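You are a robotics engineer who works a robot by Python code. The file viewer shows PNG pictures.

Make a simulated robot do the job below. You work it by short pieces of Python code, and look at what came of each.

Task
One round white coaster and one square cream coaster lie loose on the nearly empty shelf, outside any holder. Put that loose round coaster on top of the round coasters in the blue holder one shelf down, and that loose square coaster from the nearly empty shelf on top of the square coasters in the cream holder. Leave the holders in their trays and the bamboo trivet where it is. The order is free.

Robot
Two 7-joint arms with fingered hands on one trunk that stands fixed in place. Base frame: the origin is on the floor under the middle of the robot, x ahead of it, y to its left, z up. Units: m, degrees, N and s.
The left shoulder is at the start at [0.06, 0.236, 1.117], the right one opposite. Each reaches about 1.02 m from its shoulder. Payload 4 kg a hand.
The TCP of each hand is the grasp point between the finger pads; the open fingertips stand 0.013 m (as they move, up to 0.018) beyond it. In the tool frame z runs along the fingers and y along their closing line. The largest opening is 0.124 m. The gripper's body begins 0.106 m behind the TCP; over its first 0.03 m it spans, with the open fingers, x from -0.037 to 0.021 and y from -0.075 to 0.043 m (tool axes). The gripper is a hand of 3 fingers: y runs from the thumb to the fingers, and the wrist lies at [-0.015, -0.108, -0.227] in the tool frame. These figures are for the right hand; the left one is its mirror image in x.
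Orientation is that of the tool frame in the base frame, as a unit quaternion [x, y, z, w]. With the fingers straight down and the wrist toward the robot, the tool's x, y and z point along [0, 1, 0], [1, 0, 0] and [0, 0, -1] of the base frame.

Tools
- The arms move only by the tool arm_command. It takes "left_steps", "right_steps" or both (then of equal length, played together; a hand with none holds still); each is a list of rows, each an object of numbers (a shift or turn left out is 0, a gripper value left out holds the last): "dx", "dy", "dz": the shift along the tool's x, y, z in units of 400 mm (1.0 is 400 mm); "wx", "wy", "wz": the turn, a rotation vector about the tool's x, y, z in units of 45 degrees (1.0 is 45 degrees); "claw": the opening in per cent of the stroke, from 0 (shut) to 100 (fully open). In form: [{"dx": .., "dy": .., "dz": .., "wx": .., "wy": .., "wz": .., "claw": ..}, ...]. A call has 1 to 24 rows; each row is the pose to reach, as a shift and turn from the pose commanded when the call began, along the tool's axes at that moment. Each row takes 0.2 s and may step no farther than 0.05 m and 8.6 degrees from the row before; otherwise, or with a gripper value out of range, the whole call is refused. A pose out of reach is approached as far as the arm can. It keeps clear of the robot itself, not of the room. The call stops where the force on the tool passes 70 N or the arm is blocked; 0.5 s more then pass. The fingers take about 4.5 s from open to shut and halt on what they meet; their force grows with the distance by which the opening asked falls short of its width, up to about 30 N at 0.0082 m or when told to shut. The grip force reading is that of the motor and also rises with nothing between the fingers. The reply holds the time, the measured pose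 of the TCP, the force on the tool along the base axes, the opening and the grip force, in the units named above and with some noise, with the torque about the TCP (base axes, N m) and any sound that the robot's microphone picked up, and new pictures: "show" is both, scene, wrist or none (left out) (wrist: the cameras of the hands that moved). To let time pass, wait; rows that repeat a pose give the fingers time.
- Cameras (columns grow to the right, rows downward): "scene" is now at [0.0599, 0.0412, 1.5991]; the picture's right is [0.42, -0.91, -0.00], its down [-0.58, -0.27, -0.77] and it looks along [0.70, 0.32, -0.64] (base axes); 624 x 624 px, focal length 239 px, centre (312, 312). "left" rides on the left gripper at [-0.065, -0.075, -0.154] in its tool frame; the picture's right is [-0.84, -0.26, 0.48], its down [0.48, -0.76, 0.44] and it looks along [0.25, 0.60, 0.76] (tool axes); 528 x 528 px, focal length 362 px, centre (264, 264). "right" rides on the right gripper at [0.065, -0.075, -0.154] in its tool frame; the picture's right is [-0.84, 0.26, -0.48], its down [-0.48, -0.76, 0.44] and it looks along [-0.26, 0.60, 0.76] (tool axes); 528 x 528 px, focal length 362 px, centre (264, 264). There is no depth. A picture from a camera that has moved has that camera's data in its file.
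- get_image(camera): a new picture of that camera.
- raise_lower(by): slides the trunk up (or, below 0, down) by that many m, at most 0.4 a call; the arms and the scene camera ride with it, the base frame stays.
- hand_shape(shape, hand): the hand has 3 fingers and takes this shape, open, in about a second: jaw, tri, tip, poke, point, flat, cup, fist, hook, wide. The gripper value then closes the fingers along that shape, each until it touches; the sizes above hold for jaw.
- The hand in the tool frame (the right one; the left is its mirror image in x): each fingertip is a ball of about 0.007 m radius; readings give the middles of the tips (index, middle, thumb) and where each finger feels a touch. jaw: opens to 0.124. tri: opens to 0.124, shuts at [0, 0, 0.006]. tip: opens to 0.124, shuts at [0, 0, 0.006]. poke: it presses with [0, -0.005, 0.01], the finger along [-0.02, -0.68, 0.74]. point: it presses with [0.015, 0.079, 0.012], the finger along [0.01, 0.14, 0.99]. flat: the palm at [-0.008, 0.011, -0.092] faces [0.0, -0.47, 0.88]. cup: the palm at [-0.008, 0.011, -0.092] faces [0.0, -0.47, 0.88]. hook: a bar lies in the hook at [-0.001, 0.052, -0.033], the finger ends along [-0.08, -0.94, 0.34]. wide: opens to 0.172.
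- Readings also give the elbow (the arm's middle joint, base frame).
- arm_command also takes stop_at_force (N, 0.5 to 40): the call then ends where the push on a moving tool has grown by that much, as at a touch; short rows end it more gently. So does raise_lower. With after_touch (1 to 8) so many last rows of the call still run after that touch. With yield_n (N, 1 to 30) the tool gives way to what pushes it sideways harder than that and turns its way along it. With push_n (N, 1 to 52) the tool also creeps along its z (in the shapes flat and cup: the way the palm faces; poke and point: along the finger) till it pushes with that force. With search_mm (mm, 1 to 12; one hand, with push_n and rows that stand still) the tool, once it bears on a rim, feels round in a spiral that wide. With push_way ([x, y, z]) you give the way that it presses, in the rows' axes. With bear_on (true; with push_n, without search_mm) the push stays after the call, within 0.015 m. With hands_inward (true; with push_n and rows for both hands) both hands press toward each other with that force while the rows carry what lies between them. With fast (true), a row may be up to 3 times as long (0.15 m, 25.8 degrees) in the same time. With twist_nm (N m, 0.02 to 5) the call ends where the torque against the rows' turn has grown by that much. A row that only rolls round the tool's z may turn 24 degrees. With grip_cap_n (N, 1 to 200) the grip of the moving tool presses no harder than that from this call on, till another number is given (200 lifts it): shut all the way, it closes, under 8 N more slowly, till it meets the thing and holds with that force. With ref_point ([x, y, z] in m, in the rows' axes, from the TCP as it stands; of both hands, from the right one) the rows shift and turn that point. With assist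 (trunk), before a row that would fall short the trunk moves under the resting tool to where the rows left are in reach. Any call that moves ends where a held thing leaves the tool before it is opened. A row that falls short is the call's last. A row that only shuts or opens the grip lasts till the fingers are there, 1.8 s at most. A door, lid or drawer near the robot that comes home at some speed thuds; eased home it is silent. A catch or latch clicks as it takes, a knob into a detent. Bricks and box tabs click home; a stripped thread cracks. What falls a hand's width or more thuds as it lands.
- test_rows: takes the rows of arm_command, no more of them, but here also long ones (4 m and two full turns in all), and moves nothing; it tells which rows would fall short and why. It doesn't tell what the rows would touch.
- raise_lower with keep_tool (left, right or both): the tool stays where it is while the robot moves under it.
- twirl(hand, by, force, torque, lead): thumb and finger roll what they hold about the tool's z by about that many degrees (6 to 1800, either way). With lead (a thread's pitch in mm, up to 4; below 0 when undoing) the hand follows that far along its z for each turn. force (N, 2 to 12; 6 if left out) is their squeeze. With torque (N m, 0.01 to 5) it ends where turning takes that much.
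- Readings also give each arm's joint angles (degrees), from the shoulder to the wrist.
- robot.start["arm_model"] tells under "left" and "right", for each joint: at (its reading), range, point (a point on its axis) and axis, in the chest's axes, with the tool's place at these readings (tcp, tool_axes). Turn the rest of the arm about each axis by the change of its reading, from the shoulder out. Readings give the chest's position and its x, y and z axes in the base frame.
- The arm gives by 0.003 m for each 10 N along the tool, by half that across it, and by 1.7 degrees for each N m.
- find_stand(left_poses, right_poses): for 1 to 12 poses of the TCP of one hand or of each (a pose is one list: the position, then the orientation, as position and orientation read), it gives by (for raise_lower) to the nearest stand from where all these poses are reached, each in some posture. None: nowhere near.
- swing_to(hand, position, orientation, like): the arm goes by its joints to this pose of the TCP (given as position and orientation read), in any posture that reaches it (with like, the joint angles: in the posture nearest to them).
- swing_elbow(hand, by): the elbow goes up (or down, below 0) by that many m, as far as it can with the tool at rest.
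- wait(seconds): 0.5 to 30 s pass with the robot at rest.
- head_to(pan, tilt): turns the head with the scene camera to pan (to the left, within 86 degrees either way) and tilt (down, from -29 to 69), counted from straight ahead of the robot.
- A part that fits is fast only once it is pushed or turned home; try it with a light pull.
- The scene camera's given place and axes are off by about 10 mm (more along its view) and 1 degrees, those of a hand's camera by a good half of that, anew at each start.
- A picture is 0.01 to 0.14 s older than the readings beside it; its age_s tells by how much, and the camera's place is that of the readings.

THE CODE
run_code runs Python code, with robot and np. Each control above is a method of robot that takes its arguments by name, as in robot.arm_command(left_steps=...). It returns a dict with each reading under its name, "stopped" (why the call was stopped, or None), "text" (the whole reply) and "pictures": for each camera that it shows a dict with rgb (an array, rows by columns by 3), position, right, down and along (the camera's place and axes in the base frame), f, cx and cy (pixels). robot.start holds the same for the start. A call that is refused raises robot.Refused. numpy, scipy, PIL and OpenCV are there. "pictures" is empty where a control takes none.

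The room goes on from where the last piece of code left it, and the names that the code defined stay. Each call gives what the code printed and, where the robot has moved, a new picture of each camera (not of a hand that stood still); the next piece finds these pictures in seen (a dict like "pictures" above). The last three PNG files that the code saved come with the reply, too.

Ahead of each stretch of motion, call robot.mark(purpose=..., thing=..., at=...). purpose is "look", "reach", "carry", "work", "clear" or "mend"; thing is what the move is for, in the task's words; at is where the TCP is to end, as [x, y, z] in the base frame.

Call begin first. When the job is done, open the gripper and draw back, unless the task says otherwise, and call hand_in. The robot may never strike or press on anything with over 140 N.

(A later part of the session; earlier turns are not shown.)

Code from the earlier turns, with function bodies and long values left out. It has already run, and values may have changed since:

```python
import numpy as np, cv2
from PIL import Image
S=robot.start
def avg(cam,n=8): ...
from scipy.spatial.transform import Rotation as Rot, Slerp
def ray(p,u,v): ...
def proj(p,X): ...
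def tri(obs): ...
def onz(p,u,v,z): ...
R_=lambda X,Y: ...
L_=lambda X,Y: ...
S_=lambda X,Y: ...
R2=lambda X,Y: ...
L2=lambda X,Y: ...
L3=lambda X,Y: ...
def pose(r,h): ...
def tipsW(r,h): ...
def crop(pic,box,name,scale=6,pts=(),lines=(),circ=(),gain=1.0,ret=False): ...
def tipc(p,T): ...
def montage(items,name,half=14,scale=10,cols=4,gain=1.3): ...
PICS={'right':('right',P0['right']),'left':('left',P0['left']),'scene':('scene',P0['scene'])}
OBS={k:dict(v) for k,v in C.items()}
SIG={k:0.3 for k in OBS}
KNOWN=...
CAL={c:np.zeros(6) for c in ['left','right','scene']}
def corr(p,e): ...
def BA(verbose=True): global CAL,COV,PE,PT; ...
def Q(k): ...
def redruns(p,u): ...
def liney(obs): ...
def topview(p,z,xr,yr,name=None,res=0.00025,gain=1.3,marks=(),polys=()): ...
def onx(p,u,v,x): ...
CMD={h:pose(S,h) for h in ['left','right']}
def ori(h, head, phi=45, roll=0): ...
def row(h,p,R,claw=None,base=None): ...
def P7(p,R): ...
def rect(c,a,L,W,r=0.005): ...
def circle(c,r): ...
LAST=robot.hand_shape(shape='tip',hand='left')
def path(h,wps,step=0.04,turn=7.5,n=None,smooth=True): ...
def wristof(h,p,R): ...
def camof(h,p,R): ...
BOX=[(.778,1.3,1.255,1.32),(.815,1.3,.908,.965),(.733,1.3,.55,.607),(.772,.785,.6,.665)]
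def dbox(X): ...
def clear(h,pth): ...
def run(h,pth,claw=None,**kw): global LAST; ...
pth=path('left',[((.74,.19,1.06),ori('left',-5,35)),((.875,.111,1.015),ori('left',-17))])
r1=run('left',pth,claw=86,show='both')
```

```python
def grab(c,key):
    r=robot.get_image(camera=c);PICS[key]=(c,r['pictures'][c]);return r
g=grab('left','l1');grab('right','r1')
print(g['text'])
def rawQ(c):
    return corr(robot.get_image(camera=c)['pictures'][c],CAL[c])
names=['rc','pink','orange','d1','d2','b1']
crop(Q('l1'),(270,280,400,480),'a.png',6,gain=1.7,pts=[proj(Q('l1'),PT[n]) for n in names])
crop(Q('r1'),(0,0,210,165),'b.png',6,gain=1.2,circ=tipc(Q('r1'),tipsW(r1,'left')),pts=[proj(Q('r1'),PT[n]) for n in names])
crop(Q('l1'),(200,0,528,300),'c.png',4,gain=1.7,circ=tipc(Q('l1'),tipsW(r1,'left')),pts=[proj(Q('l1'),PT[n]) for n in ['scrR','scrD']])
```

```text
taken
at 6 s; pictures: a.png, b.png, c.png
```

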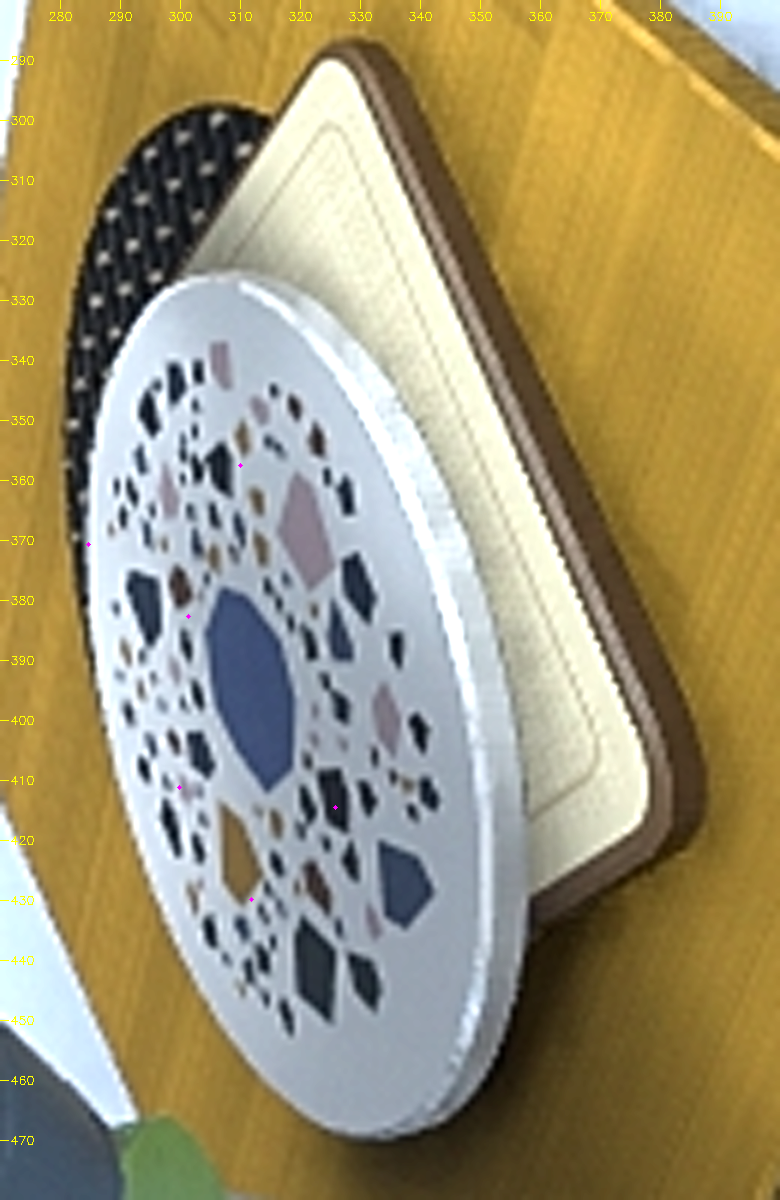

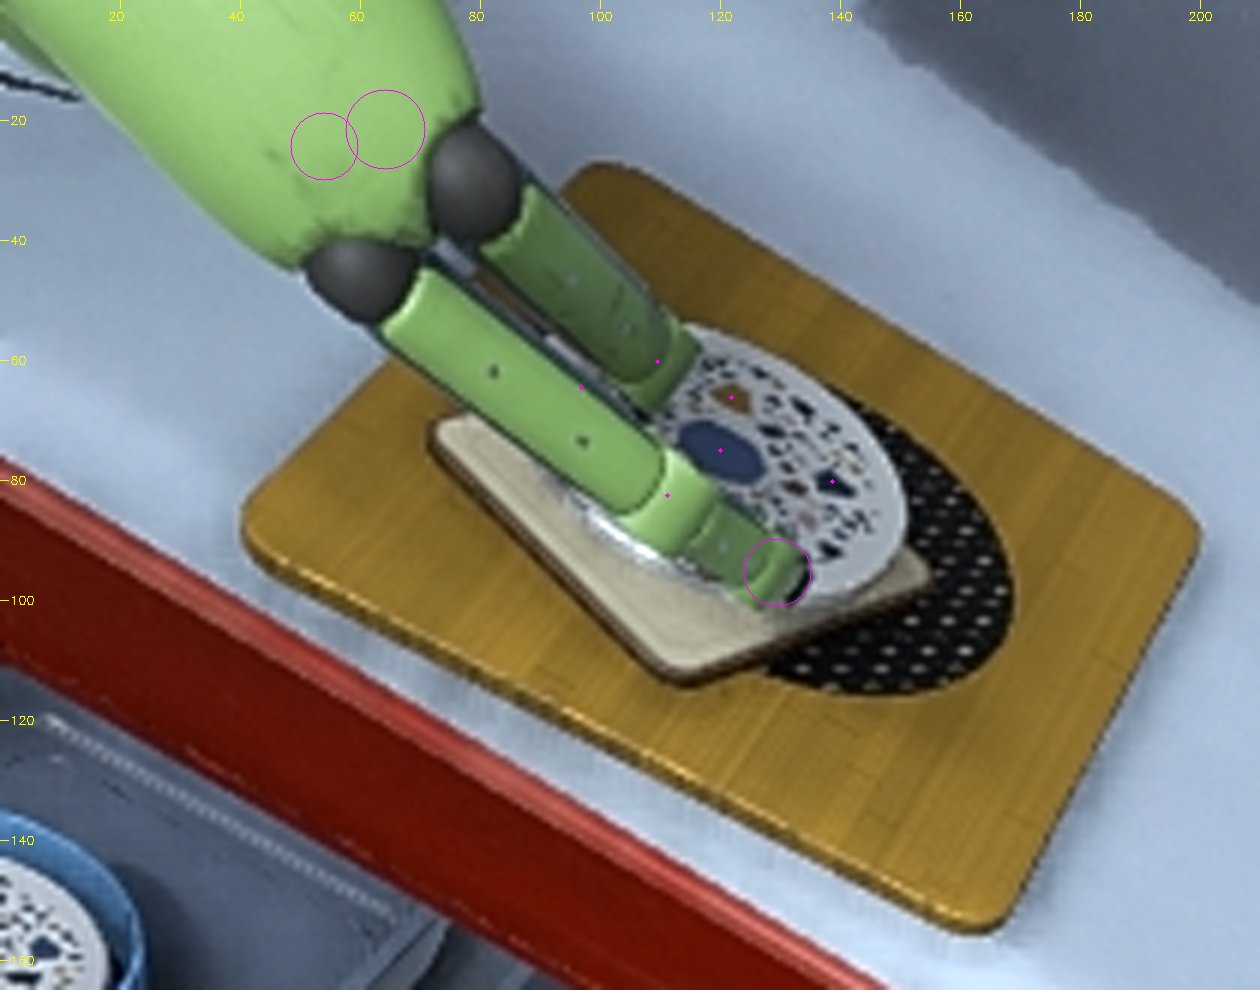

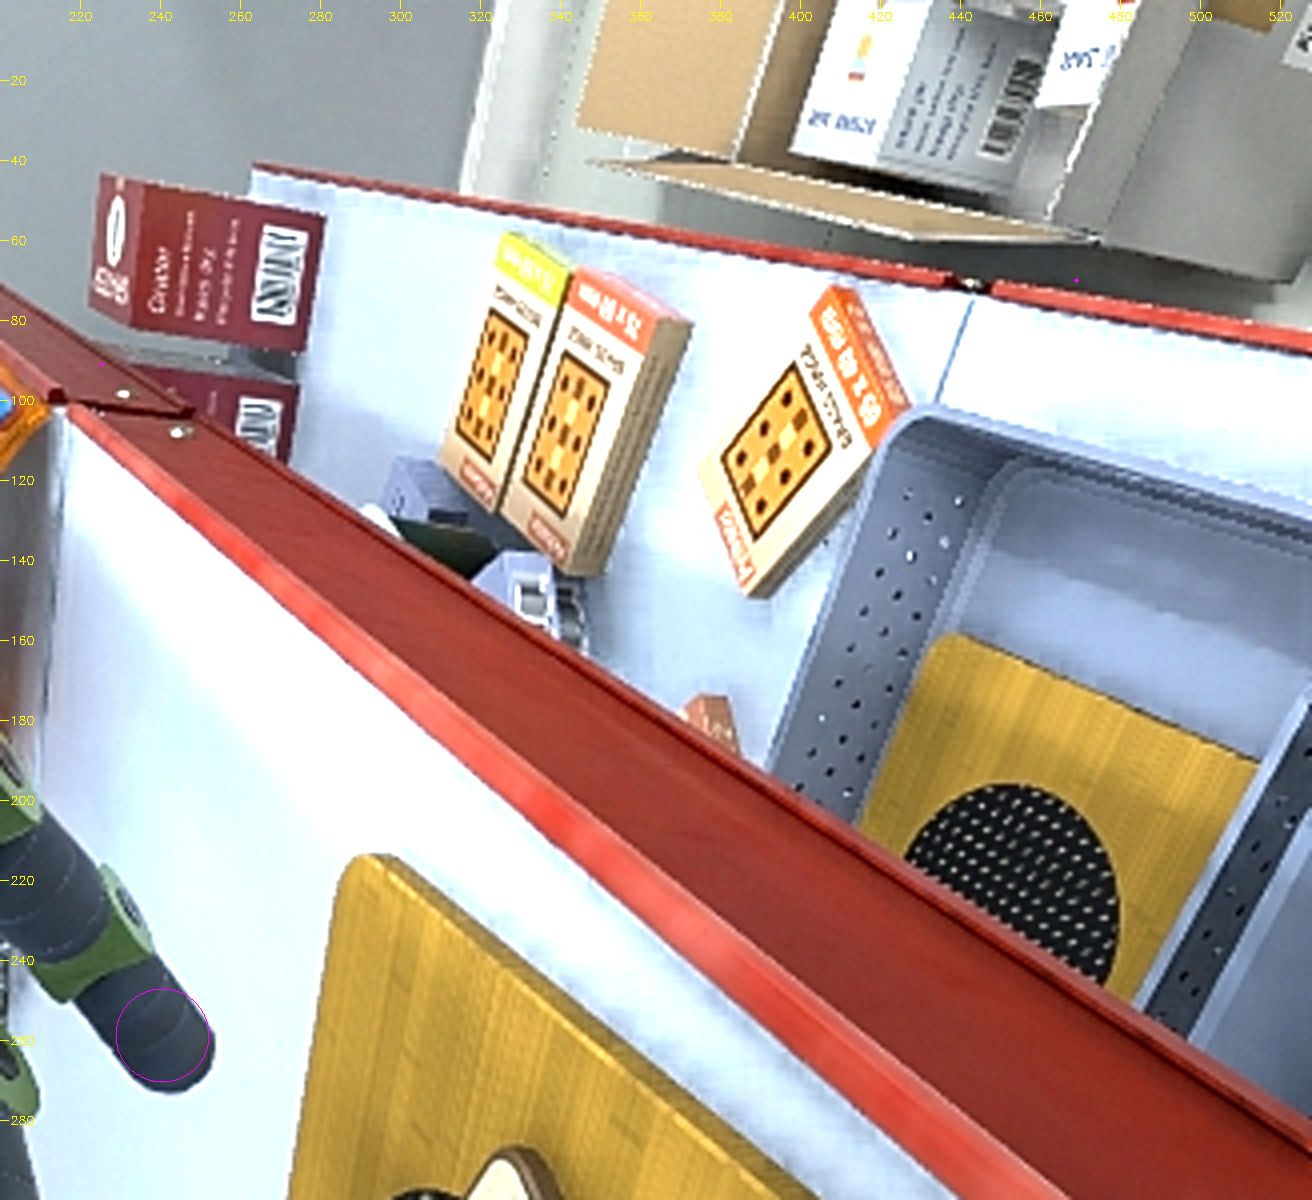

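```python
F=lambda X,Y:(270+X/6,280+Y/6)
for n,xy in dict(rc=(251,688),pink=(306,531),orange=(238,851),d1=(315,967),d2=(146,604),b1=(403,884)).items(): OBS[n]['l1']=F(*xy)
G=lambda X,Y:(200+X/4,Y/4)
OBS['scrR']['l1']=G(124,394)
OBS['scrR2']=dict(l1=G(180,432),right=(295.4,270.9))
OBS['hinge']=dict(l1=G(776,452),right=(254.6,352.6),scene=(466.6,407.8));SIG['hinge']=.8
KNOWN+=[('l1',tipsW(r1,'left')[0],G(168,1045),1.0)]
BA()
```

```text
rms 0.4036649160127916 max 1.9101533120465166
left [-0.0003  0.0003  0.0105  0.0002 -0.0017  0.0087] [0.0007 0.0007 0.0011 0.0025 0.0025 0.0018]
right [0.0003 0.0011 0.0062 0.0008 0.0031 0.0029] [0.0009 0.0009 0.0016 0.0026 0.0029 0.0025]
scene [-0.0026 -0.0004 -0.0073 -0.0134  0.0065 -0.0008] [0.0027 0.002  0.0017 0.0024 0.0031 0.0022]
rc [0.9368 0.0941 0.9662] [0.0014 0.001  0.0009]
pink [0.9127 0.0945 0.9663] [0.0012 0.001  0.0009]
orange [0.9552 0.101  0.9663] [0.0015 0.0011 0.0009]
d1 [0.9509 0.1174 0.9664] [0.0016 0.001  0.001 ]
d2 [0.9495 0.072  0.9662] [0.0014 0.0011 0.0009]
b1 [0.9282 0.1236 0.9664] [0.0015 0.001  0.001 ]
sqFL [0.8959 0.1389 0.9607] [0.0028 0.0013 0.0022]
sqFR [0.873  0.0687 0.9602] [0.0025 0.0013 0.0021]
trFL [0.8463 0.1502 0.9539] [0.0024 0.0012 0.0022]
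trBL [1.0185 0.1671 0.9558] [0.0041 0.0016 0.0027]
hFL [0.8609 0.0996 0.6331] [0.0038 0.0019 0.0063]
hFR [0.8637 0.0137 0.631 ] [0.0038 0.0023 0.0063]
hBL [0.9566 0.1024 0.6294] [0.005  0.0021 0.0068]
hBR [0.9581 0.0167 0.6318] [0.005  0.0025 0.0068]
hN1 [0.8881 0.0124 0.6339] [0.0041 0.0023 0.0064]
hc [0.9032 0.058  0.6287] [0.0028 0.0015 0.0039]
bc [0.9321 0.2963 0.6217] [0.0029 0.0015 0.0032]
scrR [ 0.8286 -0.3391  0.918 ] [0.0012 0.002  0.0014]
scrL [0.8284 0.565  0.9181] [0.0019 0.0014 0.0017]
chipU [0.9447 0.2462 0.9496] [0.0022 0.0009 0.0014]
chipD [0.7758 0.1445 0.5893] [0.0019 0.0012 0.0031]
chipD2 [1.0257 0.4734 0.5893] [0.0036 0.0022 0.0031]
scrD [ 0.745 -0.269  0.556] [0.0031 0.0026 0.007 ]
bb [0.9492 0.2775 0.6217] [0.0029 0.0014 0.0032]
bd [0.9348 0.2744 0.6217] [0.0028 0.0014 0.0032]
bo [0.9194 0.2681 0.6217] [0.0027 0.0014 0.0032]
scrR2 [ 0.8286 -0.2683  0.9178] [0.001  0.0016 0.0012]
hinge [ 0.8222 -0.3699  0.5991] [0.0019 0.0036 0.0042]
at 6 s; pictures: none, as the robot has not moved
```

```python
def ncc_z(keys,xr,yr,zs,res=.0005):
    out=[]
    for z in zs:
        I=[]
        for k in keys:
            a=topview(Q(k),z,(xr[0],xr[1]+.02),(yr[0],yr[1]+.03),res=res,gain=1).astype('f4').mean(2)
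            a=cv2.GaussianBlur(a,(0,0),1.5)-cv2.GaussianBlur(a,(0,0),8);a=a[int(.02/res):,int(.03/res):];I.append((a-a.mean())/a.std())
        out.append((I[0]*I[1]).mean())
    i=int(np.argmax(out));return round(zs[i],4),round(out[i],3)
zs=np.arange(.945,.975,.0002)
print('round',ncc_z(['left','right'],(.91,.96),(.07,.12),zs),ncc_z(['l1','right'],(.91,.96),(.07,.12),zs))
print('mesh',ncc_z(['left','right'],(.915,.96),(.022,.036),zs),ncc_z(['l1','right'],(.912,.93),(.028,.047),zs),ncc_z(['l1','left'],(.912,.93),(.028,.047),zs))
ZR=PT['rc'][2]
Image.fromarray(np.hstack([topview(Q(k),ZR,(.88,.99),(.04,.15),res=.00022,polys=[circle((.9365,.094,0),.0425)],gain=1.5 if k=='l1' else 1.2) for k in ['l1','left','right']])).save('a.png')
Image.fromarray(np.hstack([topview(Q(k),.9605,(.86,.98),(.03,.15),res=.00024,polys=[rect((.9225,.0915,0),-17,.083,.077)],gain=1.5 if k=='l1' else 1.2) for k in ['l1','left','right']])).save('b.png')
q=Q('l1')
crop(q,(270,280,400,480),'c.png',6,gain=1.7,lines=[proj(q,circle((.9365,.094,z),.043)) for z in (ZR,ZR-.005)]+[proj(q,rect((.9225,.0915,z),-17,.085,.079,.006)) for z in (.9605,.9545)])
```

```text
round (np.float64(0.9658), np.float32(0.964)) (np.float64(0.9662), np.float32(0.887))
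mesh (np.float64(0.956), np.float32(0.875)) (np.float64(0.96), np.float32(0.487)) (np.float64(0.9564), np.float32(0.383))
at 6 s; pictures: a.png, b.png, c.png
```

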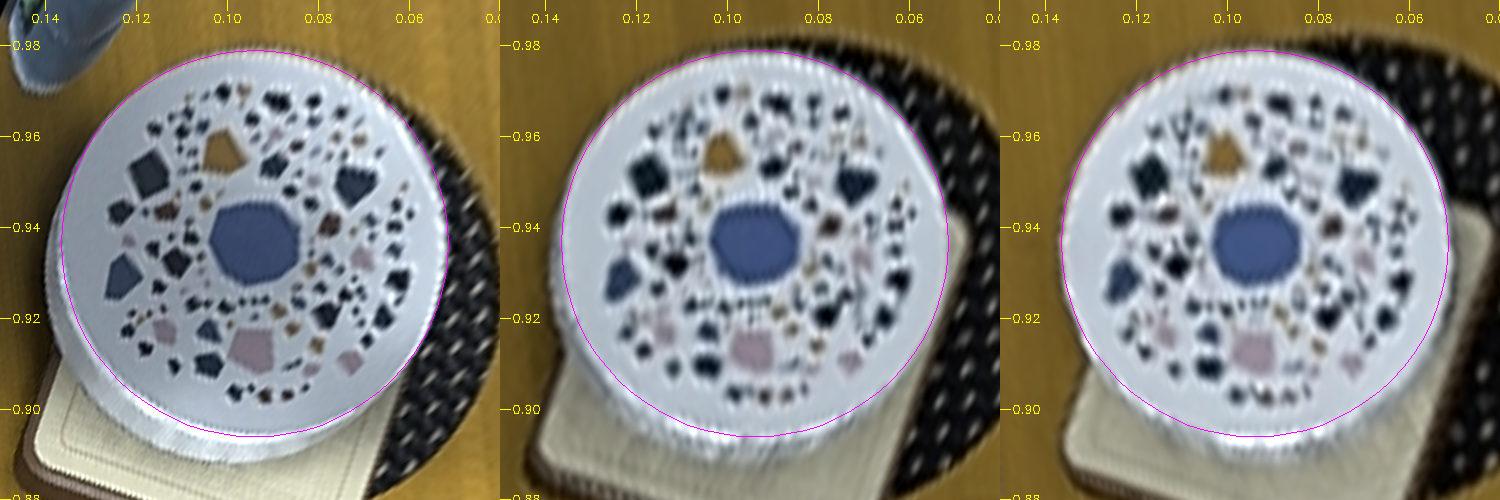

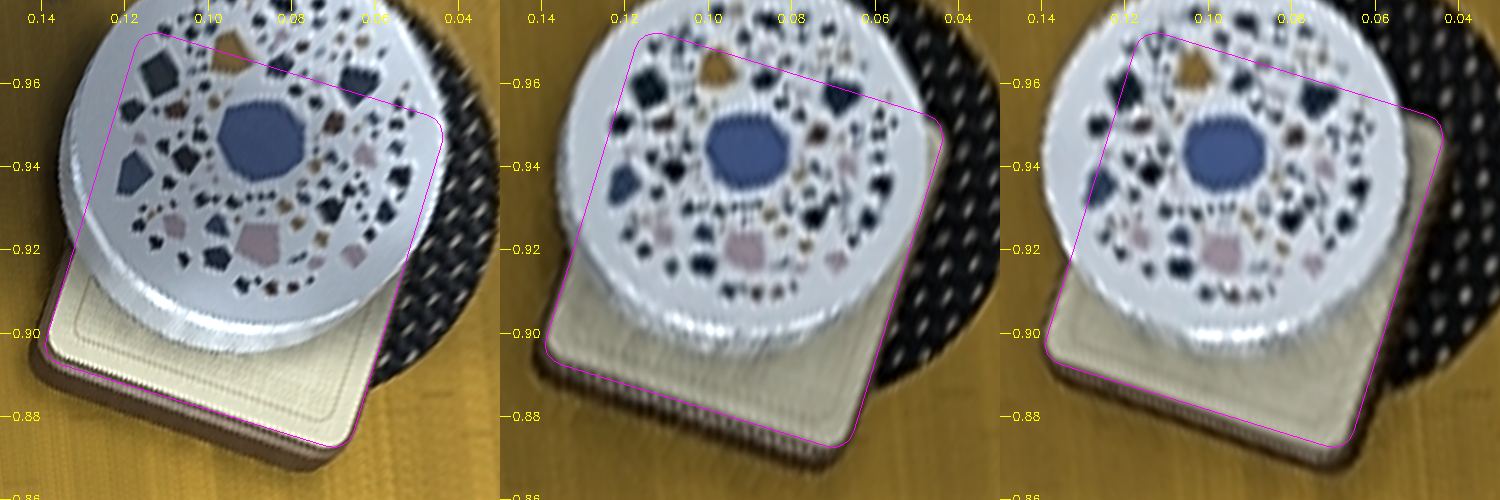

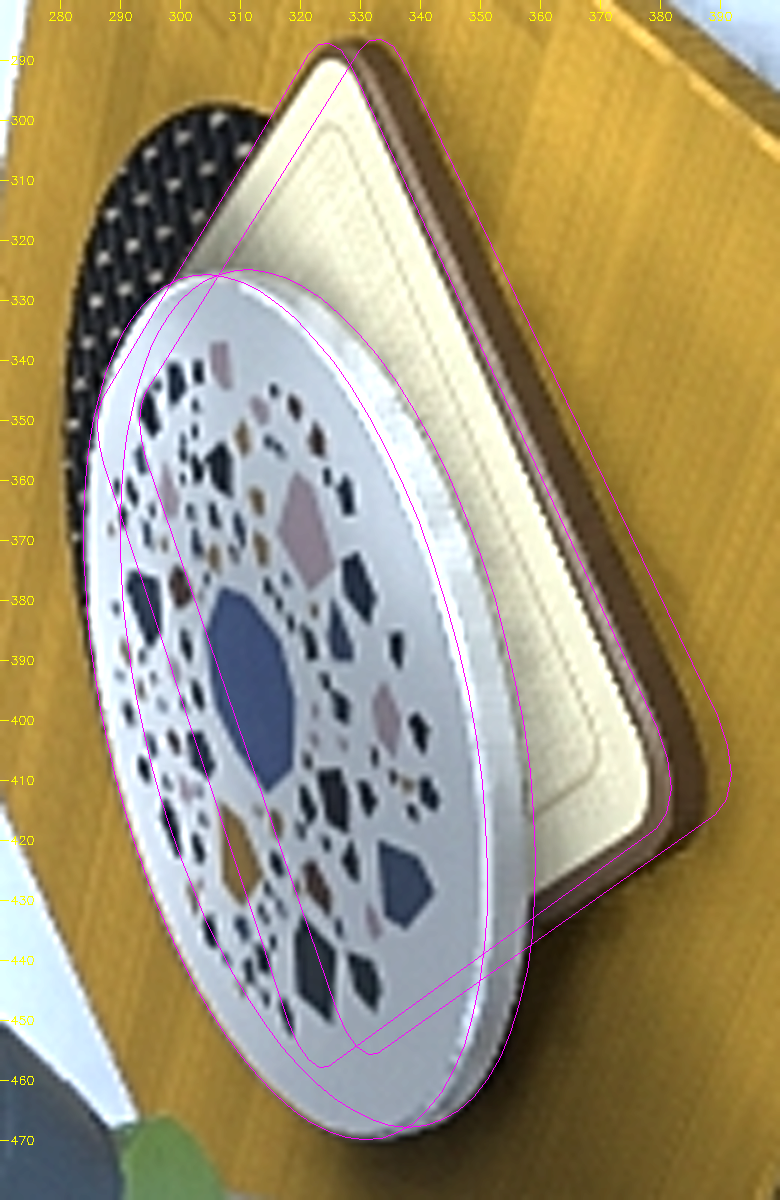

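```python
print(PICS['l1'][1]['position'],r1['pictures']['left']['position'])
RL=ori('left',-17);zt=RL.apply([0,0,1])
gL=np.array([.9365,.094,.9648])-.0075*zt
pth=path('left',[(gL+[-.016,.005,.018],RL),(gL+[0,0,.0005],RL)],step=.015)
clear('left',pth)
robot.mark(purpose='reach',thing='round white coaster',at=gL.tolist())
r2=run('left',pth,claw=80,show='both')
grab('left','l2');grab('right','r2')
print(tipsW(r2,'left'))
q=Q('l2')
crop(q,(180,230,380,528),'a.png',4,gain=1.7,lines=[proj(q,circle((.9365,.094,z),.0425)) for z in (ZR,)],circ=tipc(q,tipsW(r2,'left')),pts=[proj(q,PT[n]) for n in names])
crop(Q('r2'),(30,0,210,165),'b.png',6,gain=1.2,circ=tipc(Q('r2'),tipsW(r2,'left')))
```

```text
[0.7477 0.2278 1.0767] [0.7477 0.2278 1.0767]
n 7 wrist 0.03 cam 0.039 tips -0.007
stopped None | err [-0.0002  0.0009  0.0004] [ 0.1465  0.1485 -0.1319]
time: 8.0
left_position: [0.9312, 0.0965, 0.971]
left_orientation: [0.914, -0.138, 0.377, 0.056]
left_wrist_force: [-0.4, 0.4, -1.0]
left_wrist_torque: [0.01, 0.01, 0.01]
left_opening: 0.0992
left_gripper_force: 0.0
left_shape: tip
left_fingertips: [[-0.0001, 0.0563, 0.0045], [0.0092, -0.0077, -0.0573], [0.0005, -0.058, 0.0041]]
left_joint angles: [3.2, 71.4, 11.7, 34.9, 24.8, 53.5, -140.1]
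left_elbow: [0.4484, 0.2788, 1.198]
left joints allow a turn about the tool's z of: [10.0, -60.0]
trunk travel left (down, up): [-0.48, 0.11]
chest position: [0.0029, -0.0006, 1.117]
[[0.9176 0.0418 0.9676]
 [0.9011 0.1138 1.0181]
 [0.9514 0.151  0.9685]]
at 8 s; pictures: scene, left, a.png, b.png
```

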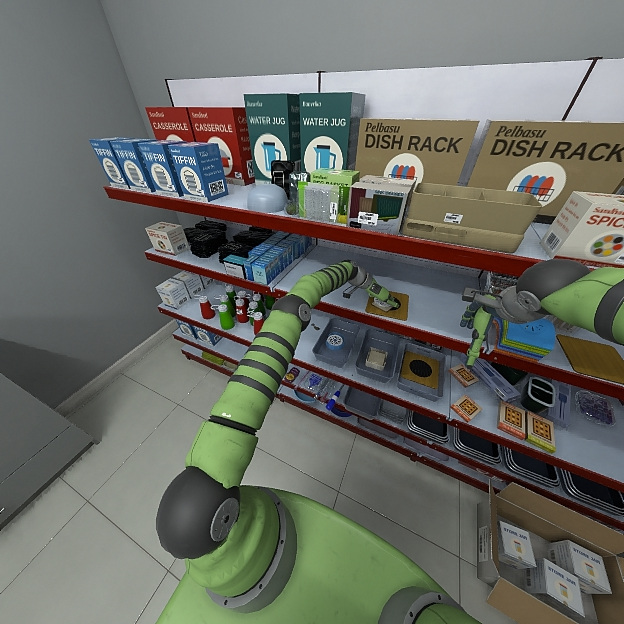

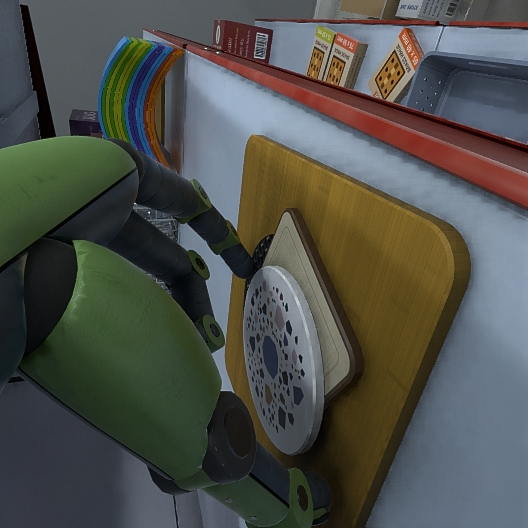

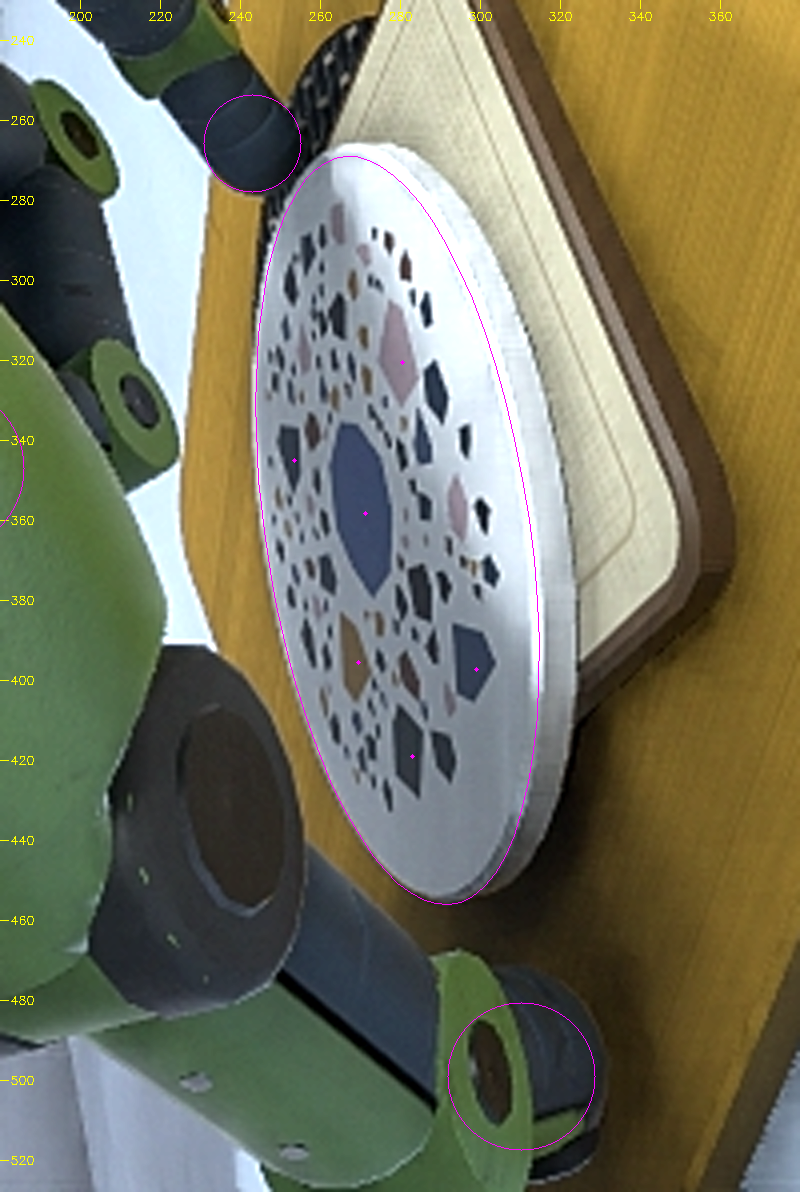

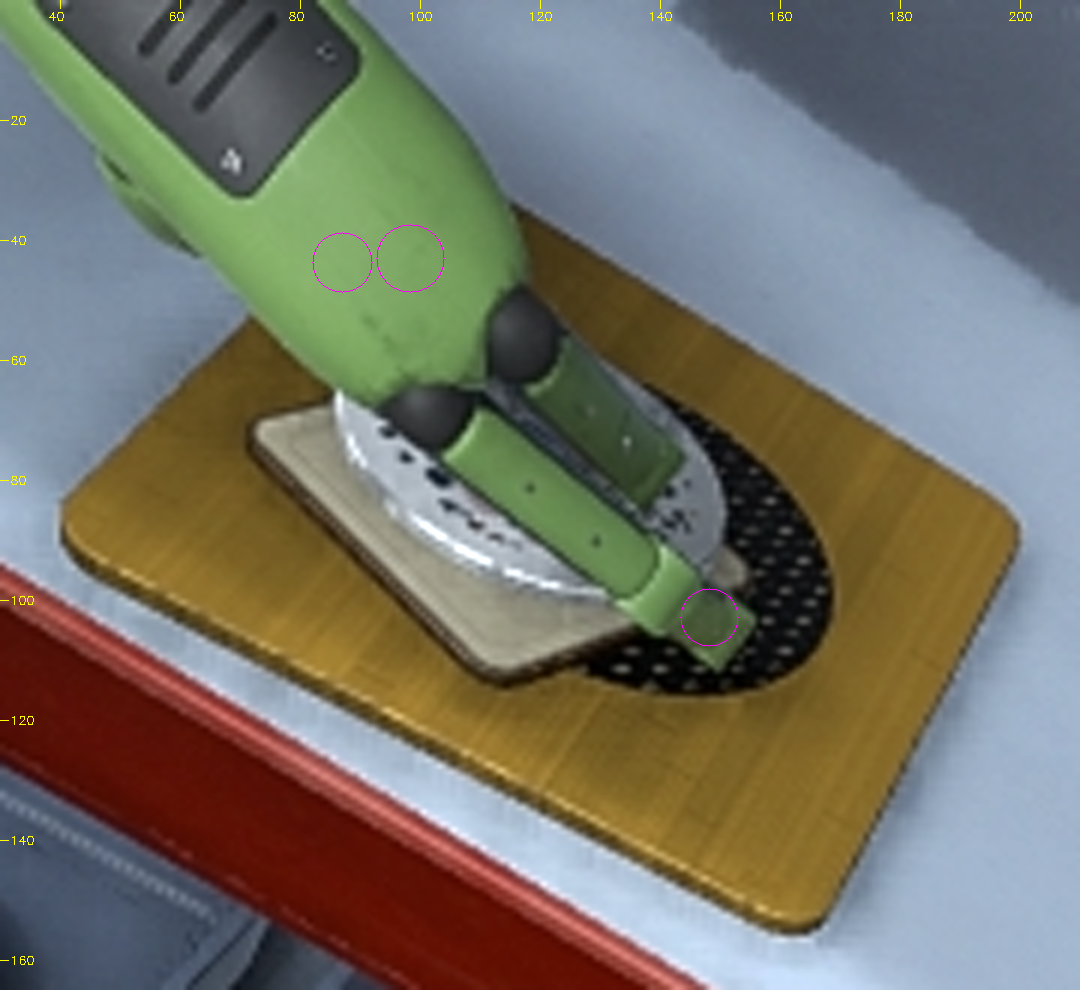

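```python
p0=CMD['left'][0];gL=p0+[.0018,-.001,-.003]
robot.mark(purpose='reach',thing='round white coaster',at=gL.tolist())
r3=run('left',[((p0+gL)/2,RL),(gL,RL),(gL,RL)],claw=[80,78,0],grip_cap_n=8,show='both')
def showL(r,key,h='left'):
    grab(h,key);q=Q(key);print(tipsW(r,h))
    crop(q,(180,190,400,528) if h=='left' else (128,190,348,528),'a.png',3,gain=1.7,circ=tipc(q,tipsW(r,h)[[0,2]]))
showL(r3,'l3')
crop(rawQ('right'),(30,0,210,165),'b.png',6,gain=1.2)
```

```text
stopped None | err [ 0.0008 -0.001   0.0013] [ 0.1331 -0.0636  0.1338]
time: 9.9
left_position: [0.934, 0.0936, 0.9689]
left_orientation: [0.914, -0.136, 0.379, 0.055]
left_wrist_force: [-0.4, 0.4, 1.7]
left_wrist_torque: [0.09, 0.01, -0.03]
left_opening: 0.0837
left_gripper_force: 8.1
left_shape: tip
left_fingertips: [[-0.0011, 0.0457, 0.0052], [0.0081, -0.0081, -0.0648], [0.001, -0.0515, 0.0036]]
left_touch: [[0.0004, 0.0418, 0.0052], -, [-0.0014, -0.0432, -0.0005]]
left_joint angles: [3.1, 71.9, 11.7, 34.2, 24.7, 53.7, -140.0]
left_elbow: [0.4486, 0.2773, 1.1935]
left joints allow a turn about the tool's z of: [10.0, -60.0]
trunk travel left (down, up): [-0.48, 0.11]
chest position: [0.0026, -0.0007, 1.1171]
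[[0.9235 0.049  0.9643]
 [0.8979 0.1129 1.0205]
 [0.9521 0.1419 0.9672]]
at 10 s; pictures: scene, left, a.png, b.png
```

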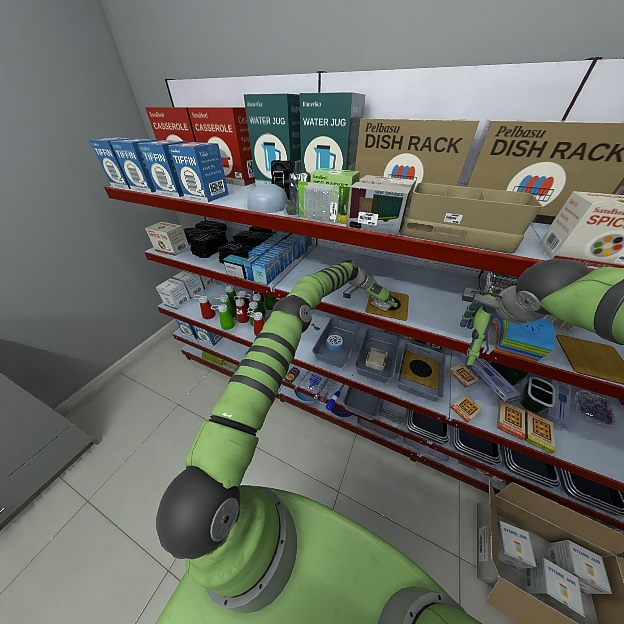

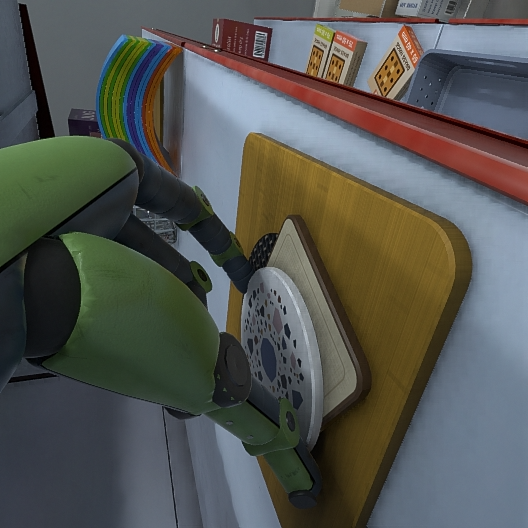

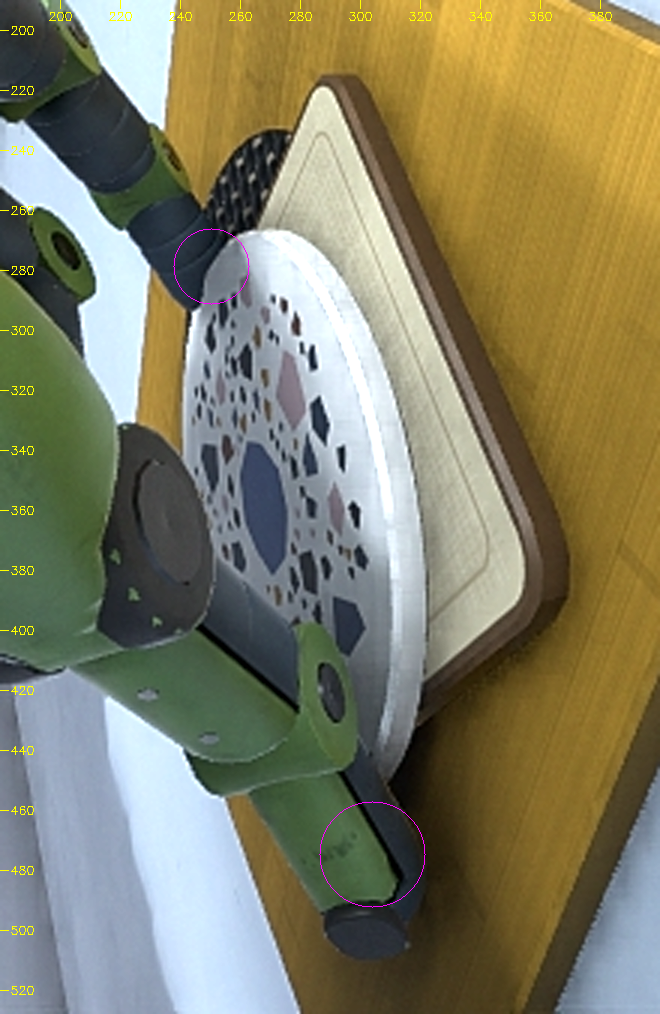

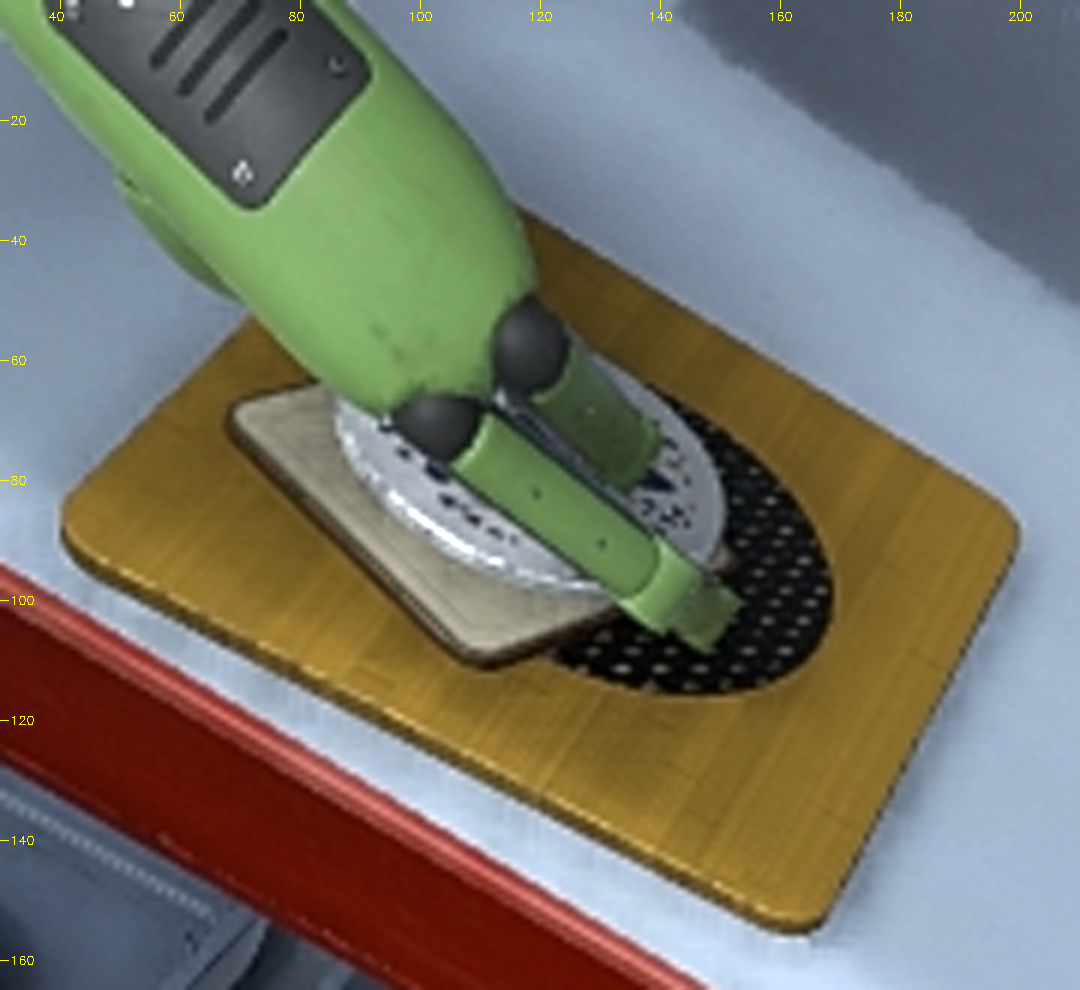

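```python
tg=gL+[-.015,.008,.03]
pth=path('left',[(gL+[-.001,0,.012],RL),(tg,RL)],step=.01)
clear('left',pth)
robot.mark(purpose='carry',thing='round white coaster',at=tg.tolist())
r4=run('left',pth,show='both')
showL(r4,'l4')
grab('right','r4')
crop(Q('r4'),(30,0,210,165),'b.png',6,gain=1.2)
```

```text
n 6 wrist 0.044 cam 0.04 tips -0.007
stopped stopped in row 5 (left hand): the held thing left the tool; the commanded pose is now the measured one | err [ 0.0027 -0.0025 -0.0027] [ 0.1331 -0.0636  0.1338]
time: 11.6
left_position: [0.9209, 0.1001, 0.9949]
left_orientation: [0.914, -0.136, 0.379, 0.055]
left_wrist_force: [0.2, 0.2, 0.3]
left_wrist_torque: [0.01, -0.01, -0.01]
left_opening: 0.0454
left_gripper_force: 0.1
left_shape: tip
left_fingertips: [[-0.0001, 0.0274, 0.005], [0.0084, -0.0069, -0.0608], [-0.0002, -0.0347, 0.0074]]
left_joint angles: [3.6, 66.7, 12.2, 40.9, 24.8, 52.0, -139.9]
left_elbow: [0.4395, 0.294, 1.2245]
left joints allow a turn about the tool's z of: [20.0, -240.0]
trunk travel left (down, up): [-0.481, 0.109]
chest position: [0.0029, -0.0006, 1.117]
stopped in row 5 (left hand): the held thing left the tool; the commanded pose is now the measured one
[[0.9163 0.0729 0.9912]
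 [0.8874 0.1173 1.0438]
 [0.9358 0.1318 0.9896]]
at 12 s; pictures: scene, left, a.png, b.png
```

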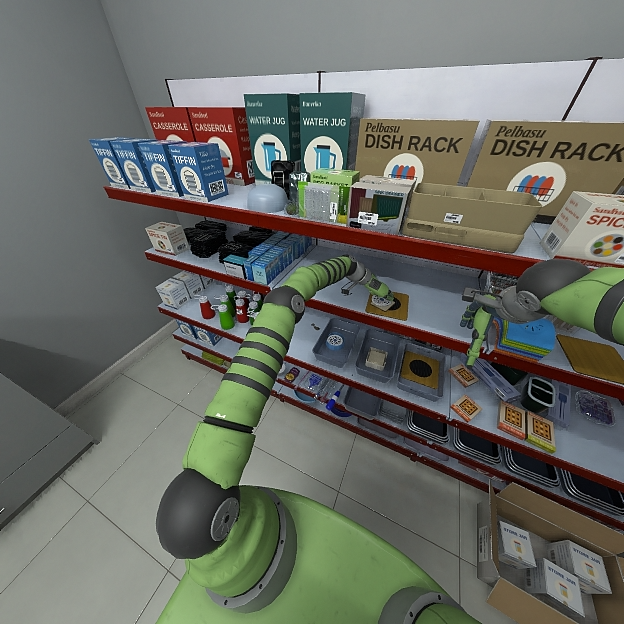

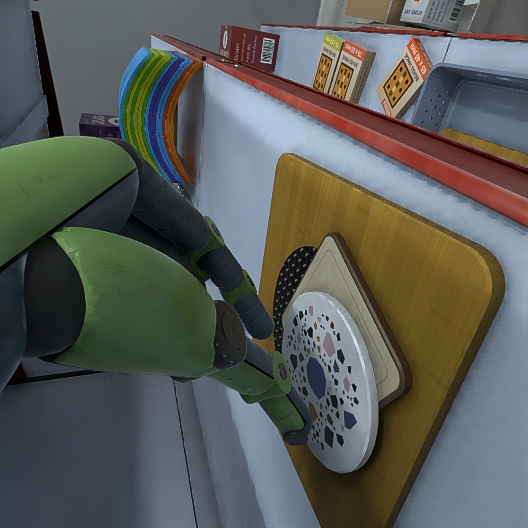

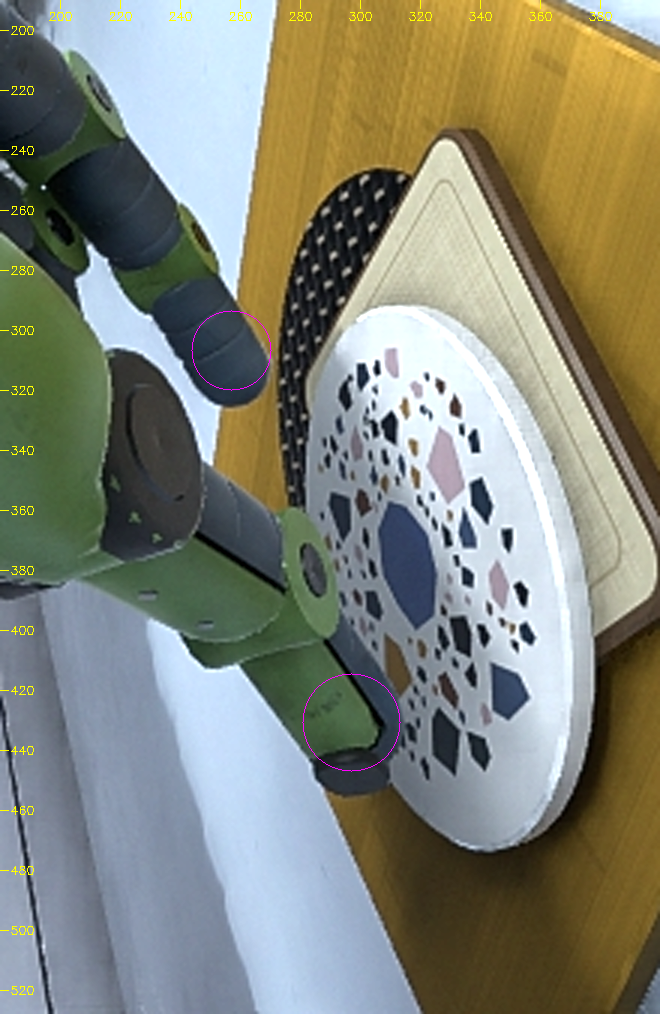

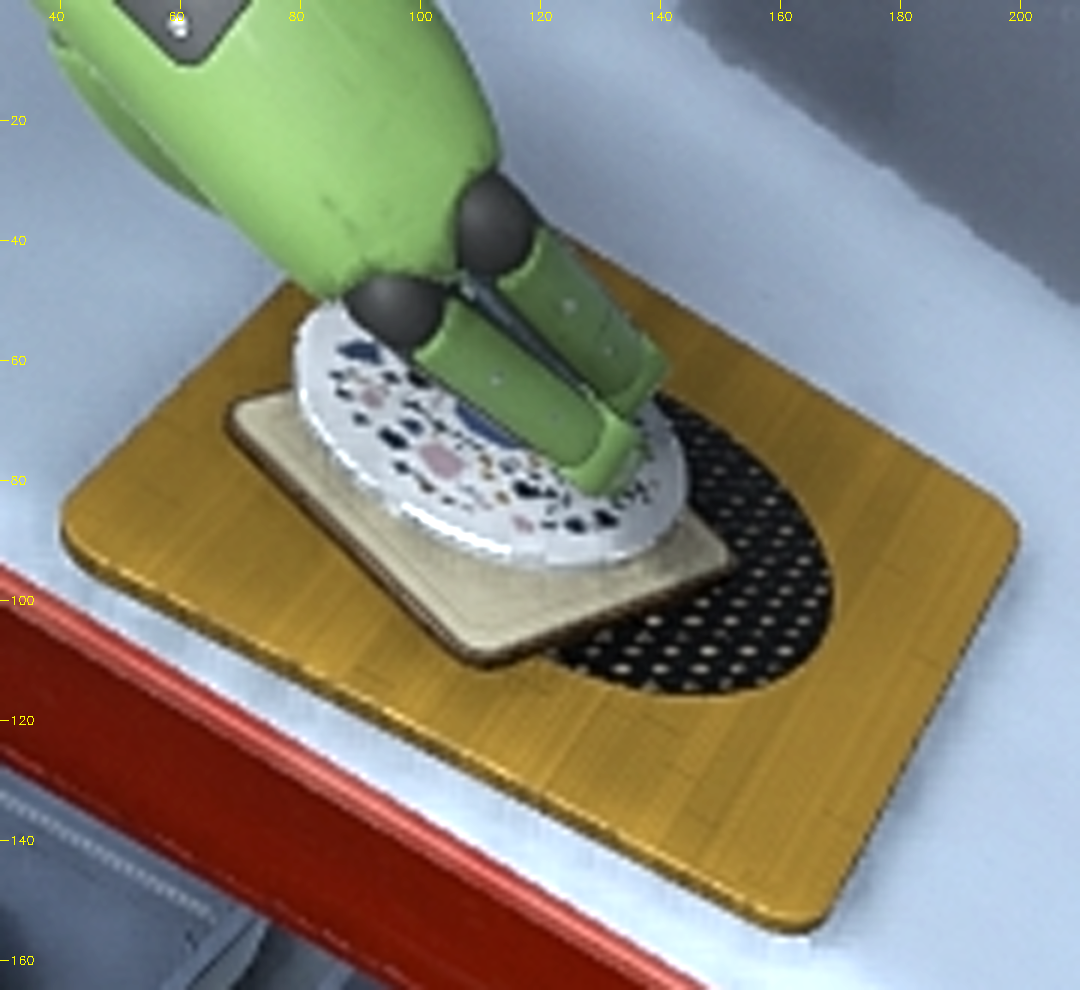

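```python
def toolview(key,r,h,x=0.,res=.00025,gain=2.0,yr=(-.085,.085),zr=(-.075,.03)):
    p,R=pose(r,h);q=Q(key)
    ys=np.arange(yr[0],yr[1],res);zs=np.arange(zr[0],zr[1],res)
    Z,Y=np.meshgrid(zs,ys,indexing='ij');uv=proj(q,p+R.apply(np.stack([np.full(Y.size,x),Y.ravel(),Z.ravel()],1)))-.5
    im=cv2.remap(q['rgb'],uv[:,0].reshape(Y.shape).astype('f4'),uv[:,1].reshape(Y.shape).astype('f4'),cv2.INTER_CUBIC)
    im=np.clip(im.astype(float)*gain,0,255).astype(np.uint8)
    f=lambda y,z:(int((y-yr[0])/res),int((z-zr[0])/res))
    for t in np.array(r[h+'_fingertips'])[[0,2]]: cv2.circle(im,f(t[1],t[2]),int(.007/res),(255,0,255),1)
    for y in np.arange(-.08,.081,.02):
        for z in np.arange(-.06,.021,.02): cv2.circle(im,f(y,z),1,(255,0,0),-1)
    return im
Image.fromarray(np.vstack([np.hstack([toolview('left',S,'left'),toolview('l1',r1,'left')]),np.hstack([toolview('l2',r2,'left'),toolview('l3',r3,'left')]),np.hstack([toolview('l4',r4,'left'),toolview('right',S,'right')])])).save('a.png')
print(r3['text'])
a=crop(Q('l2'),(220,420,350,528),None,5,gain=2.5,ret=True);b=crop(Q('l3'),(220,420,350,528),None,5,gain=2.5,ret=True)
c=crop(Q('l2'),(170,200,300,308),None,5,gain=2.5,ret=True);d=crop(Q('l3'),(170,200,300,308),None,5,gain=2.5,ret=True)
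Image.fromarray(np.vstack([np.hstack([c,d]),np.hstack([a,b])])).save('b.png')
```

```text
time: 9.9
left_position: [0.934, 0.0936, 0.9689]
left_orientation: [0.914, -0.136, 0.379, 0.055]
left_wrist_force: [-0.4, 0.4, 1.7]
left_wrist_torque: [0.09, 0.01, -0.03]
left_opening: 0.0837
left_gripper_force: 8.1
left_shape: tip
left_fingertips: [[-0.0011, 0.0457, 0.0052], [0.0081, -0.0081, -0.0648], [0.001, -0.0515, 0.0036]]
left_touch: [[0.0004, 0.0418, 0.0052], -, [-0.0014, -0.0432, -0.0005]]
left_joint angles: [3.1, 71.9, 11.7, 34.2, 24.7, 53.7, -140.0]
left_elbow: [0.4486, 0.2773, 1.1935]
right_position: [0.5512, -0.1373, 1.1868]
right_orientation: [0.707, 0.707, 0.0, -0.001]
right_wrist_force: [-0.1, 0.2, -0.6]
right_wrist_torque: [0.0, 0.01, -0.01]
right_opening: 0.1235
right_gripper_force: 0.1
right_shape: jaw
right_fingertips: [[0.0078, 0.0684, 0.0054], [-0.0094, 0.0696, 0.0046], [-0.0001, -0.0692, 0.0019]]
right_joint angles: [-28.9, 5.4, -3.7, 112.9, -47.3, 42.8, 48.9]
right_elbow: [0.1267, -0.3356, 1.4968]
left joints allow a turn about the tool's z of: [10.0, -60.0]
trunk travel left (down, up): [-0.48, 0.11]
chest position: [0.0026, -0.0007, 1.1171]
chest axes: [[1.0, 0.0, -0.0023], [0.0, 1.0, 0.0001], [0.0023, -0.0001, 1.0]]
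head pan, tilt: [24.8, 39.8]
at 12 s; pictures: a.png, b.png
```

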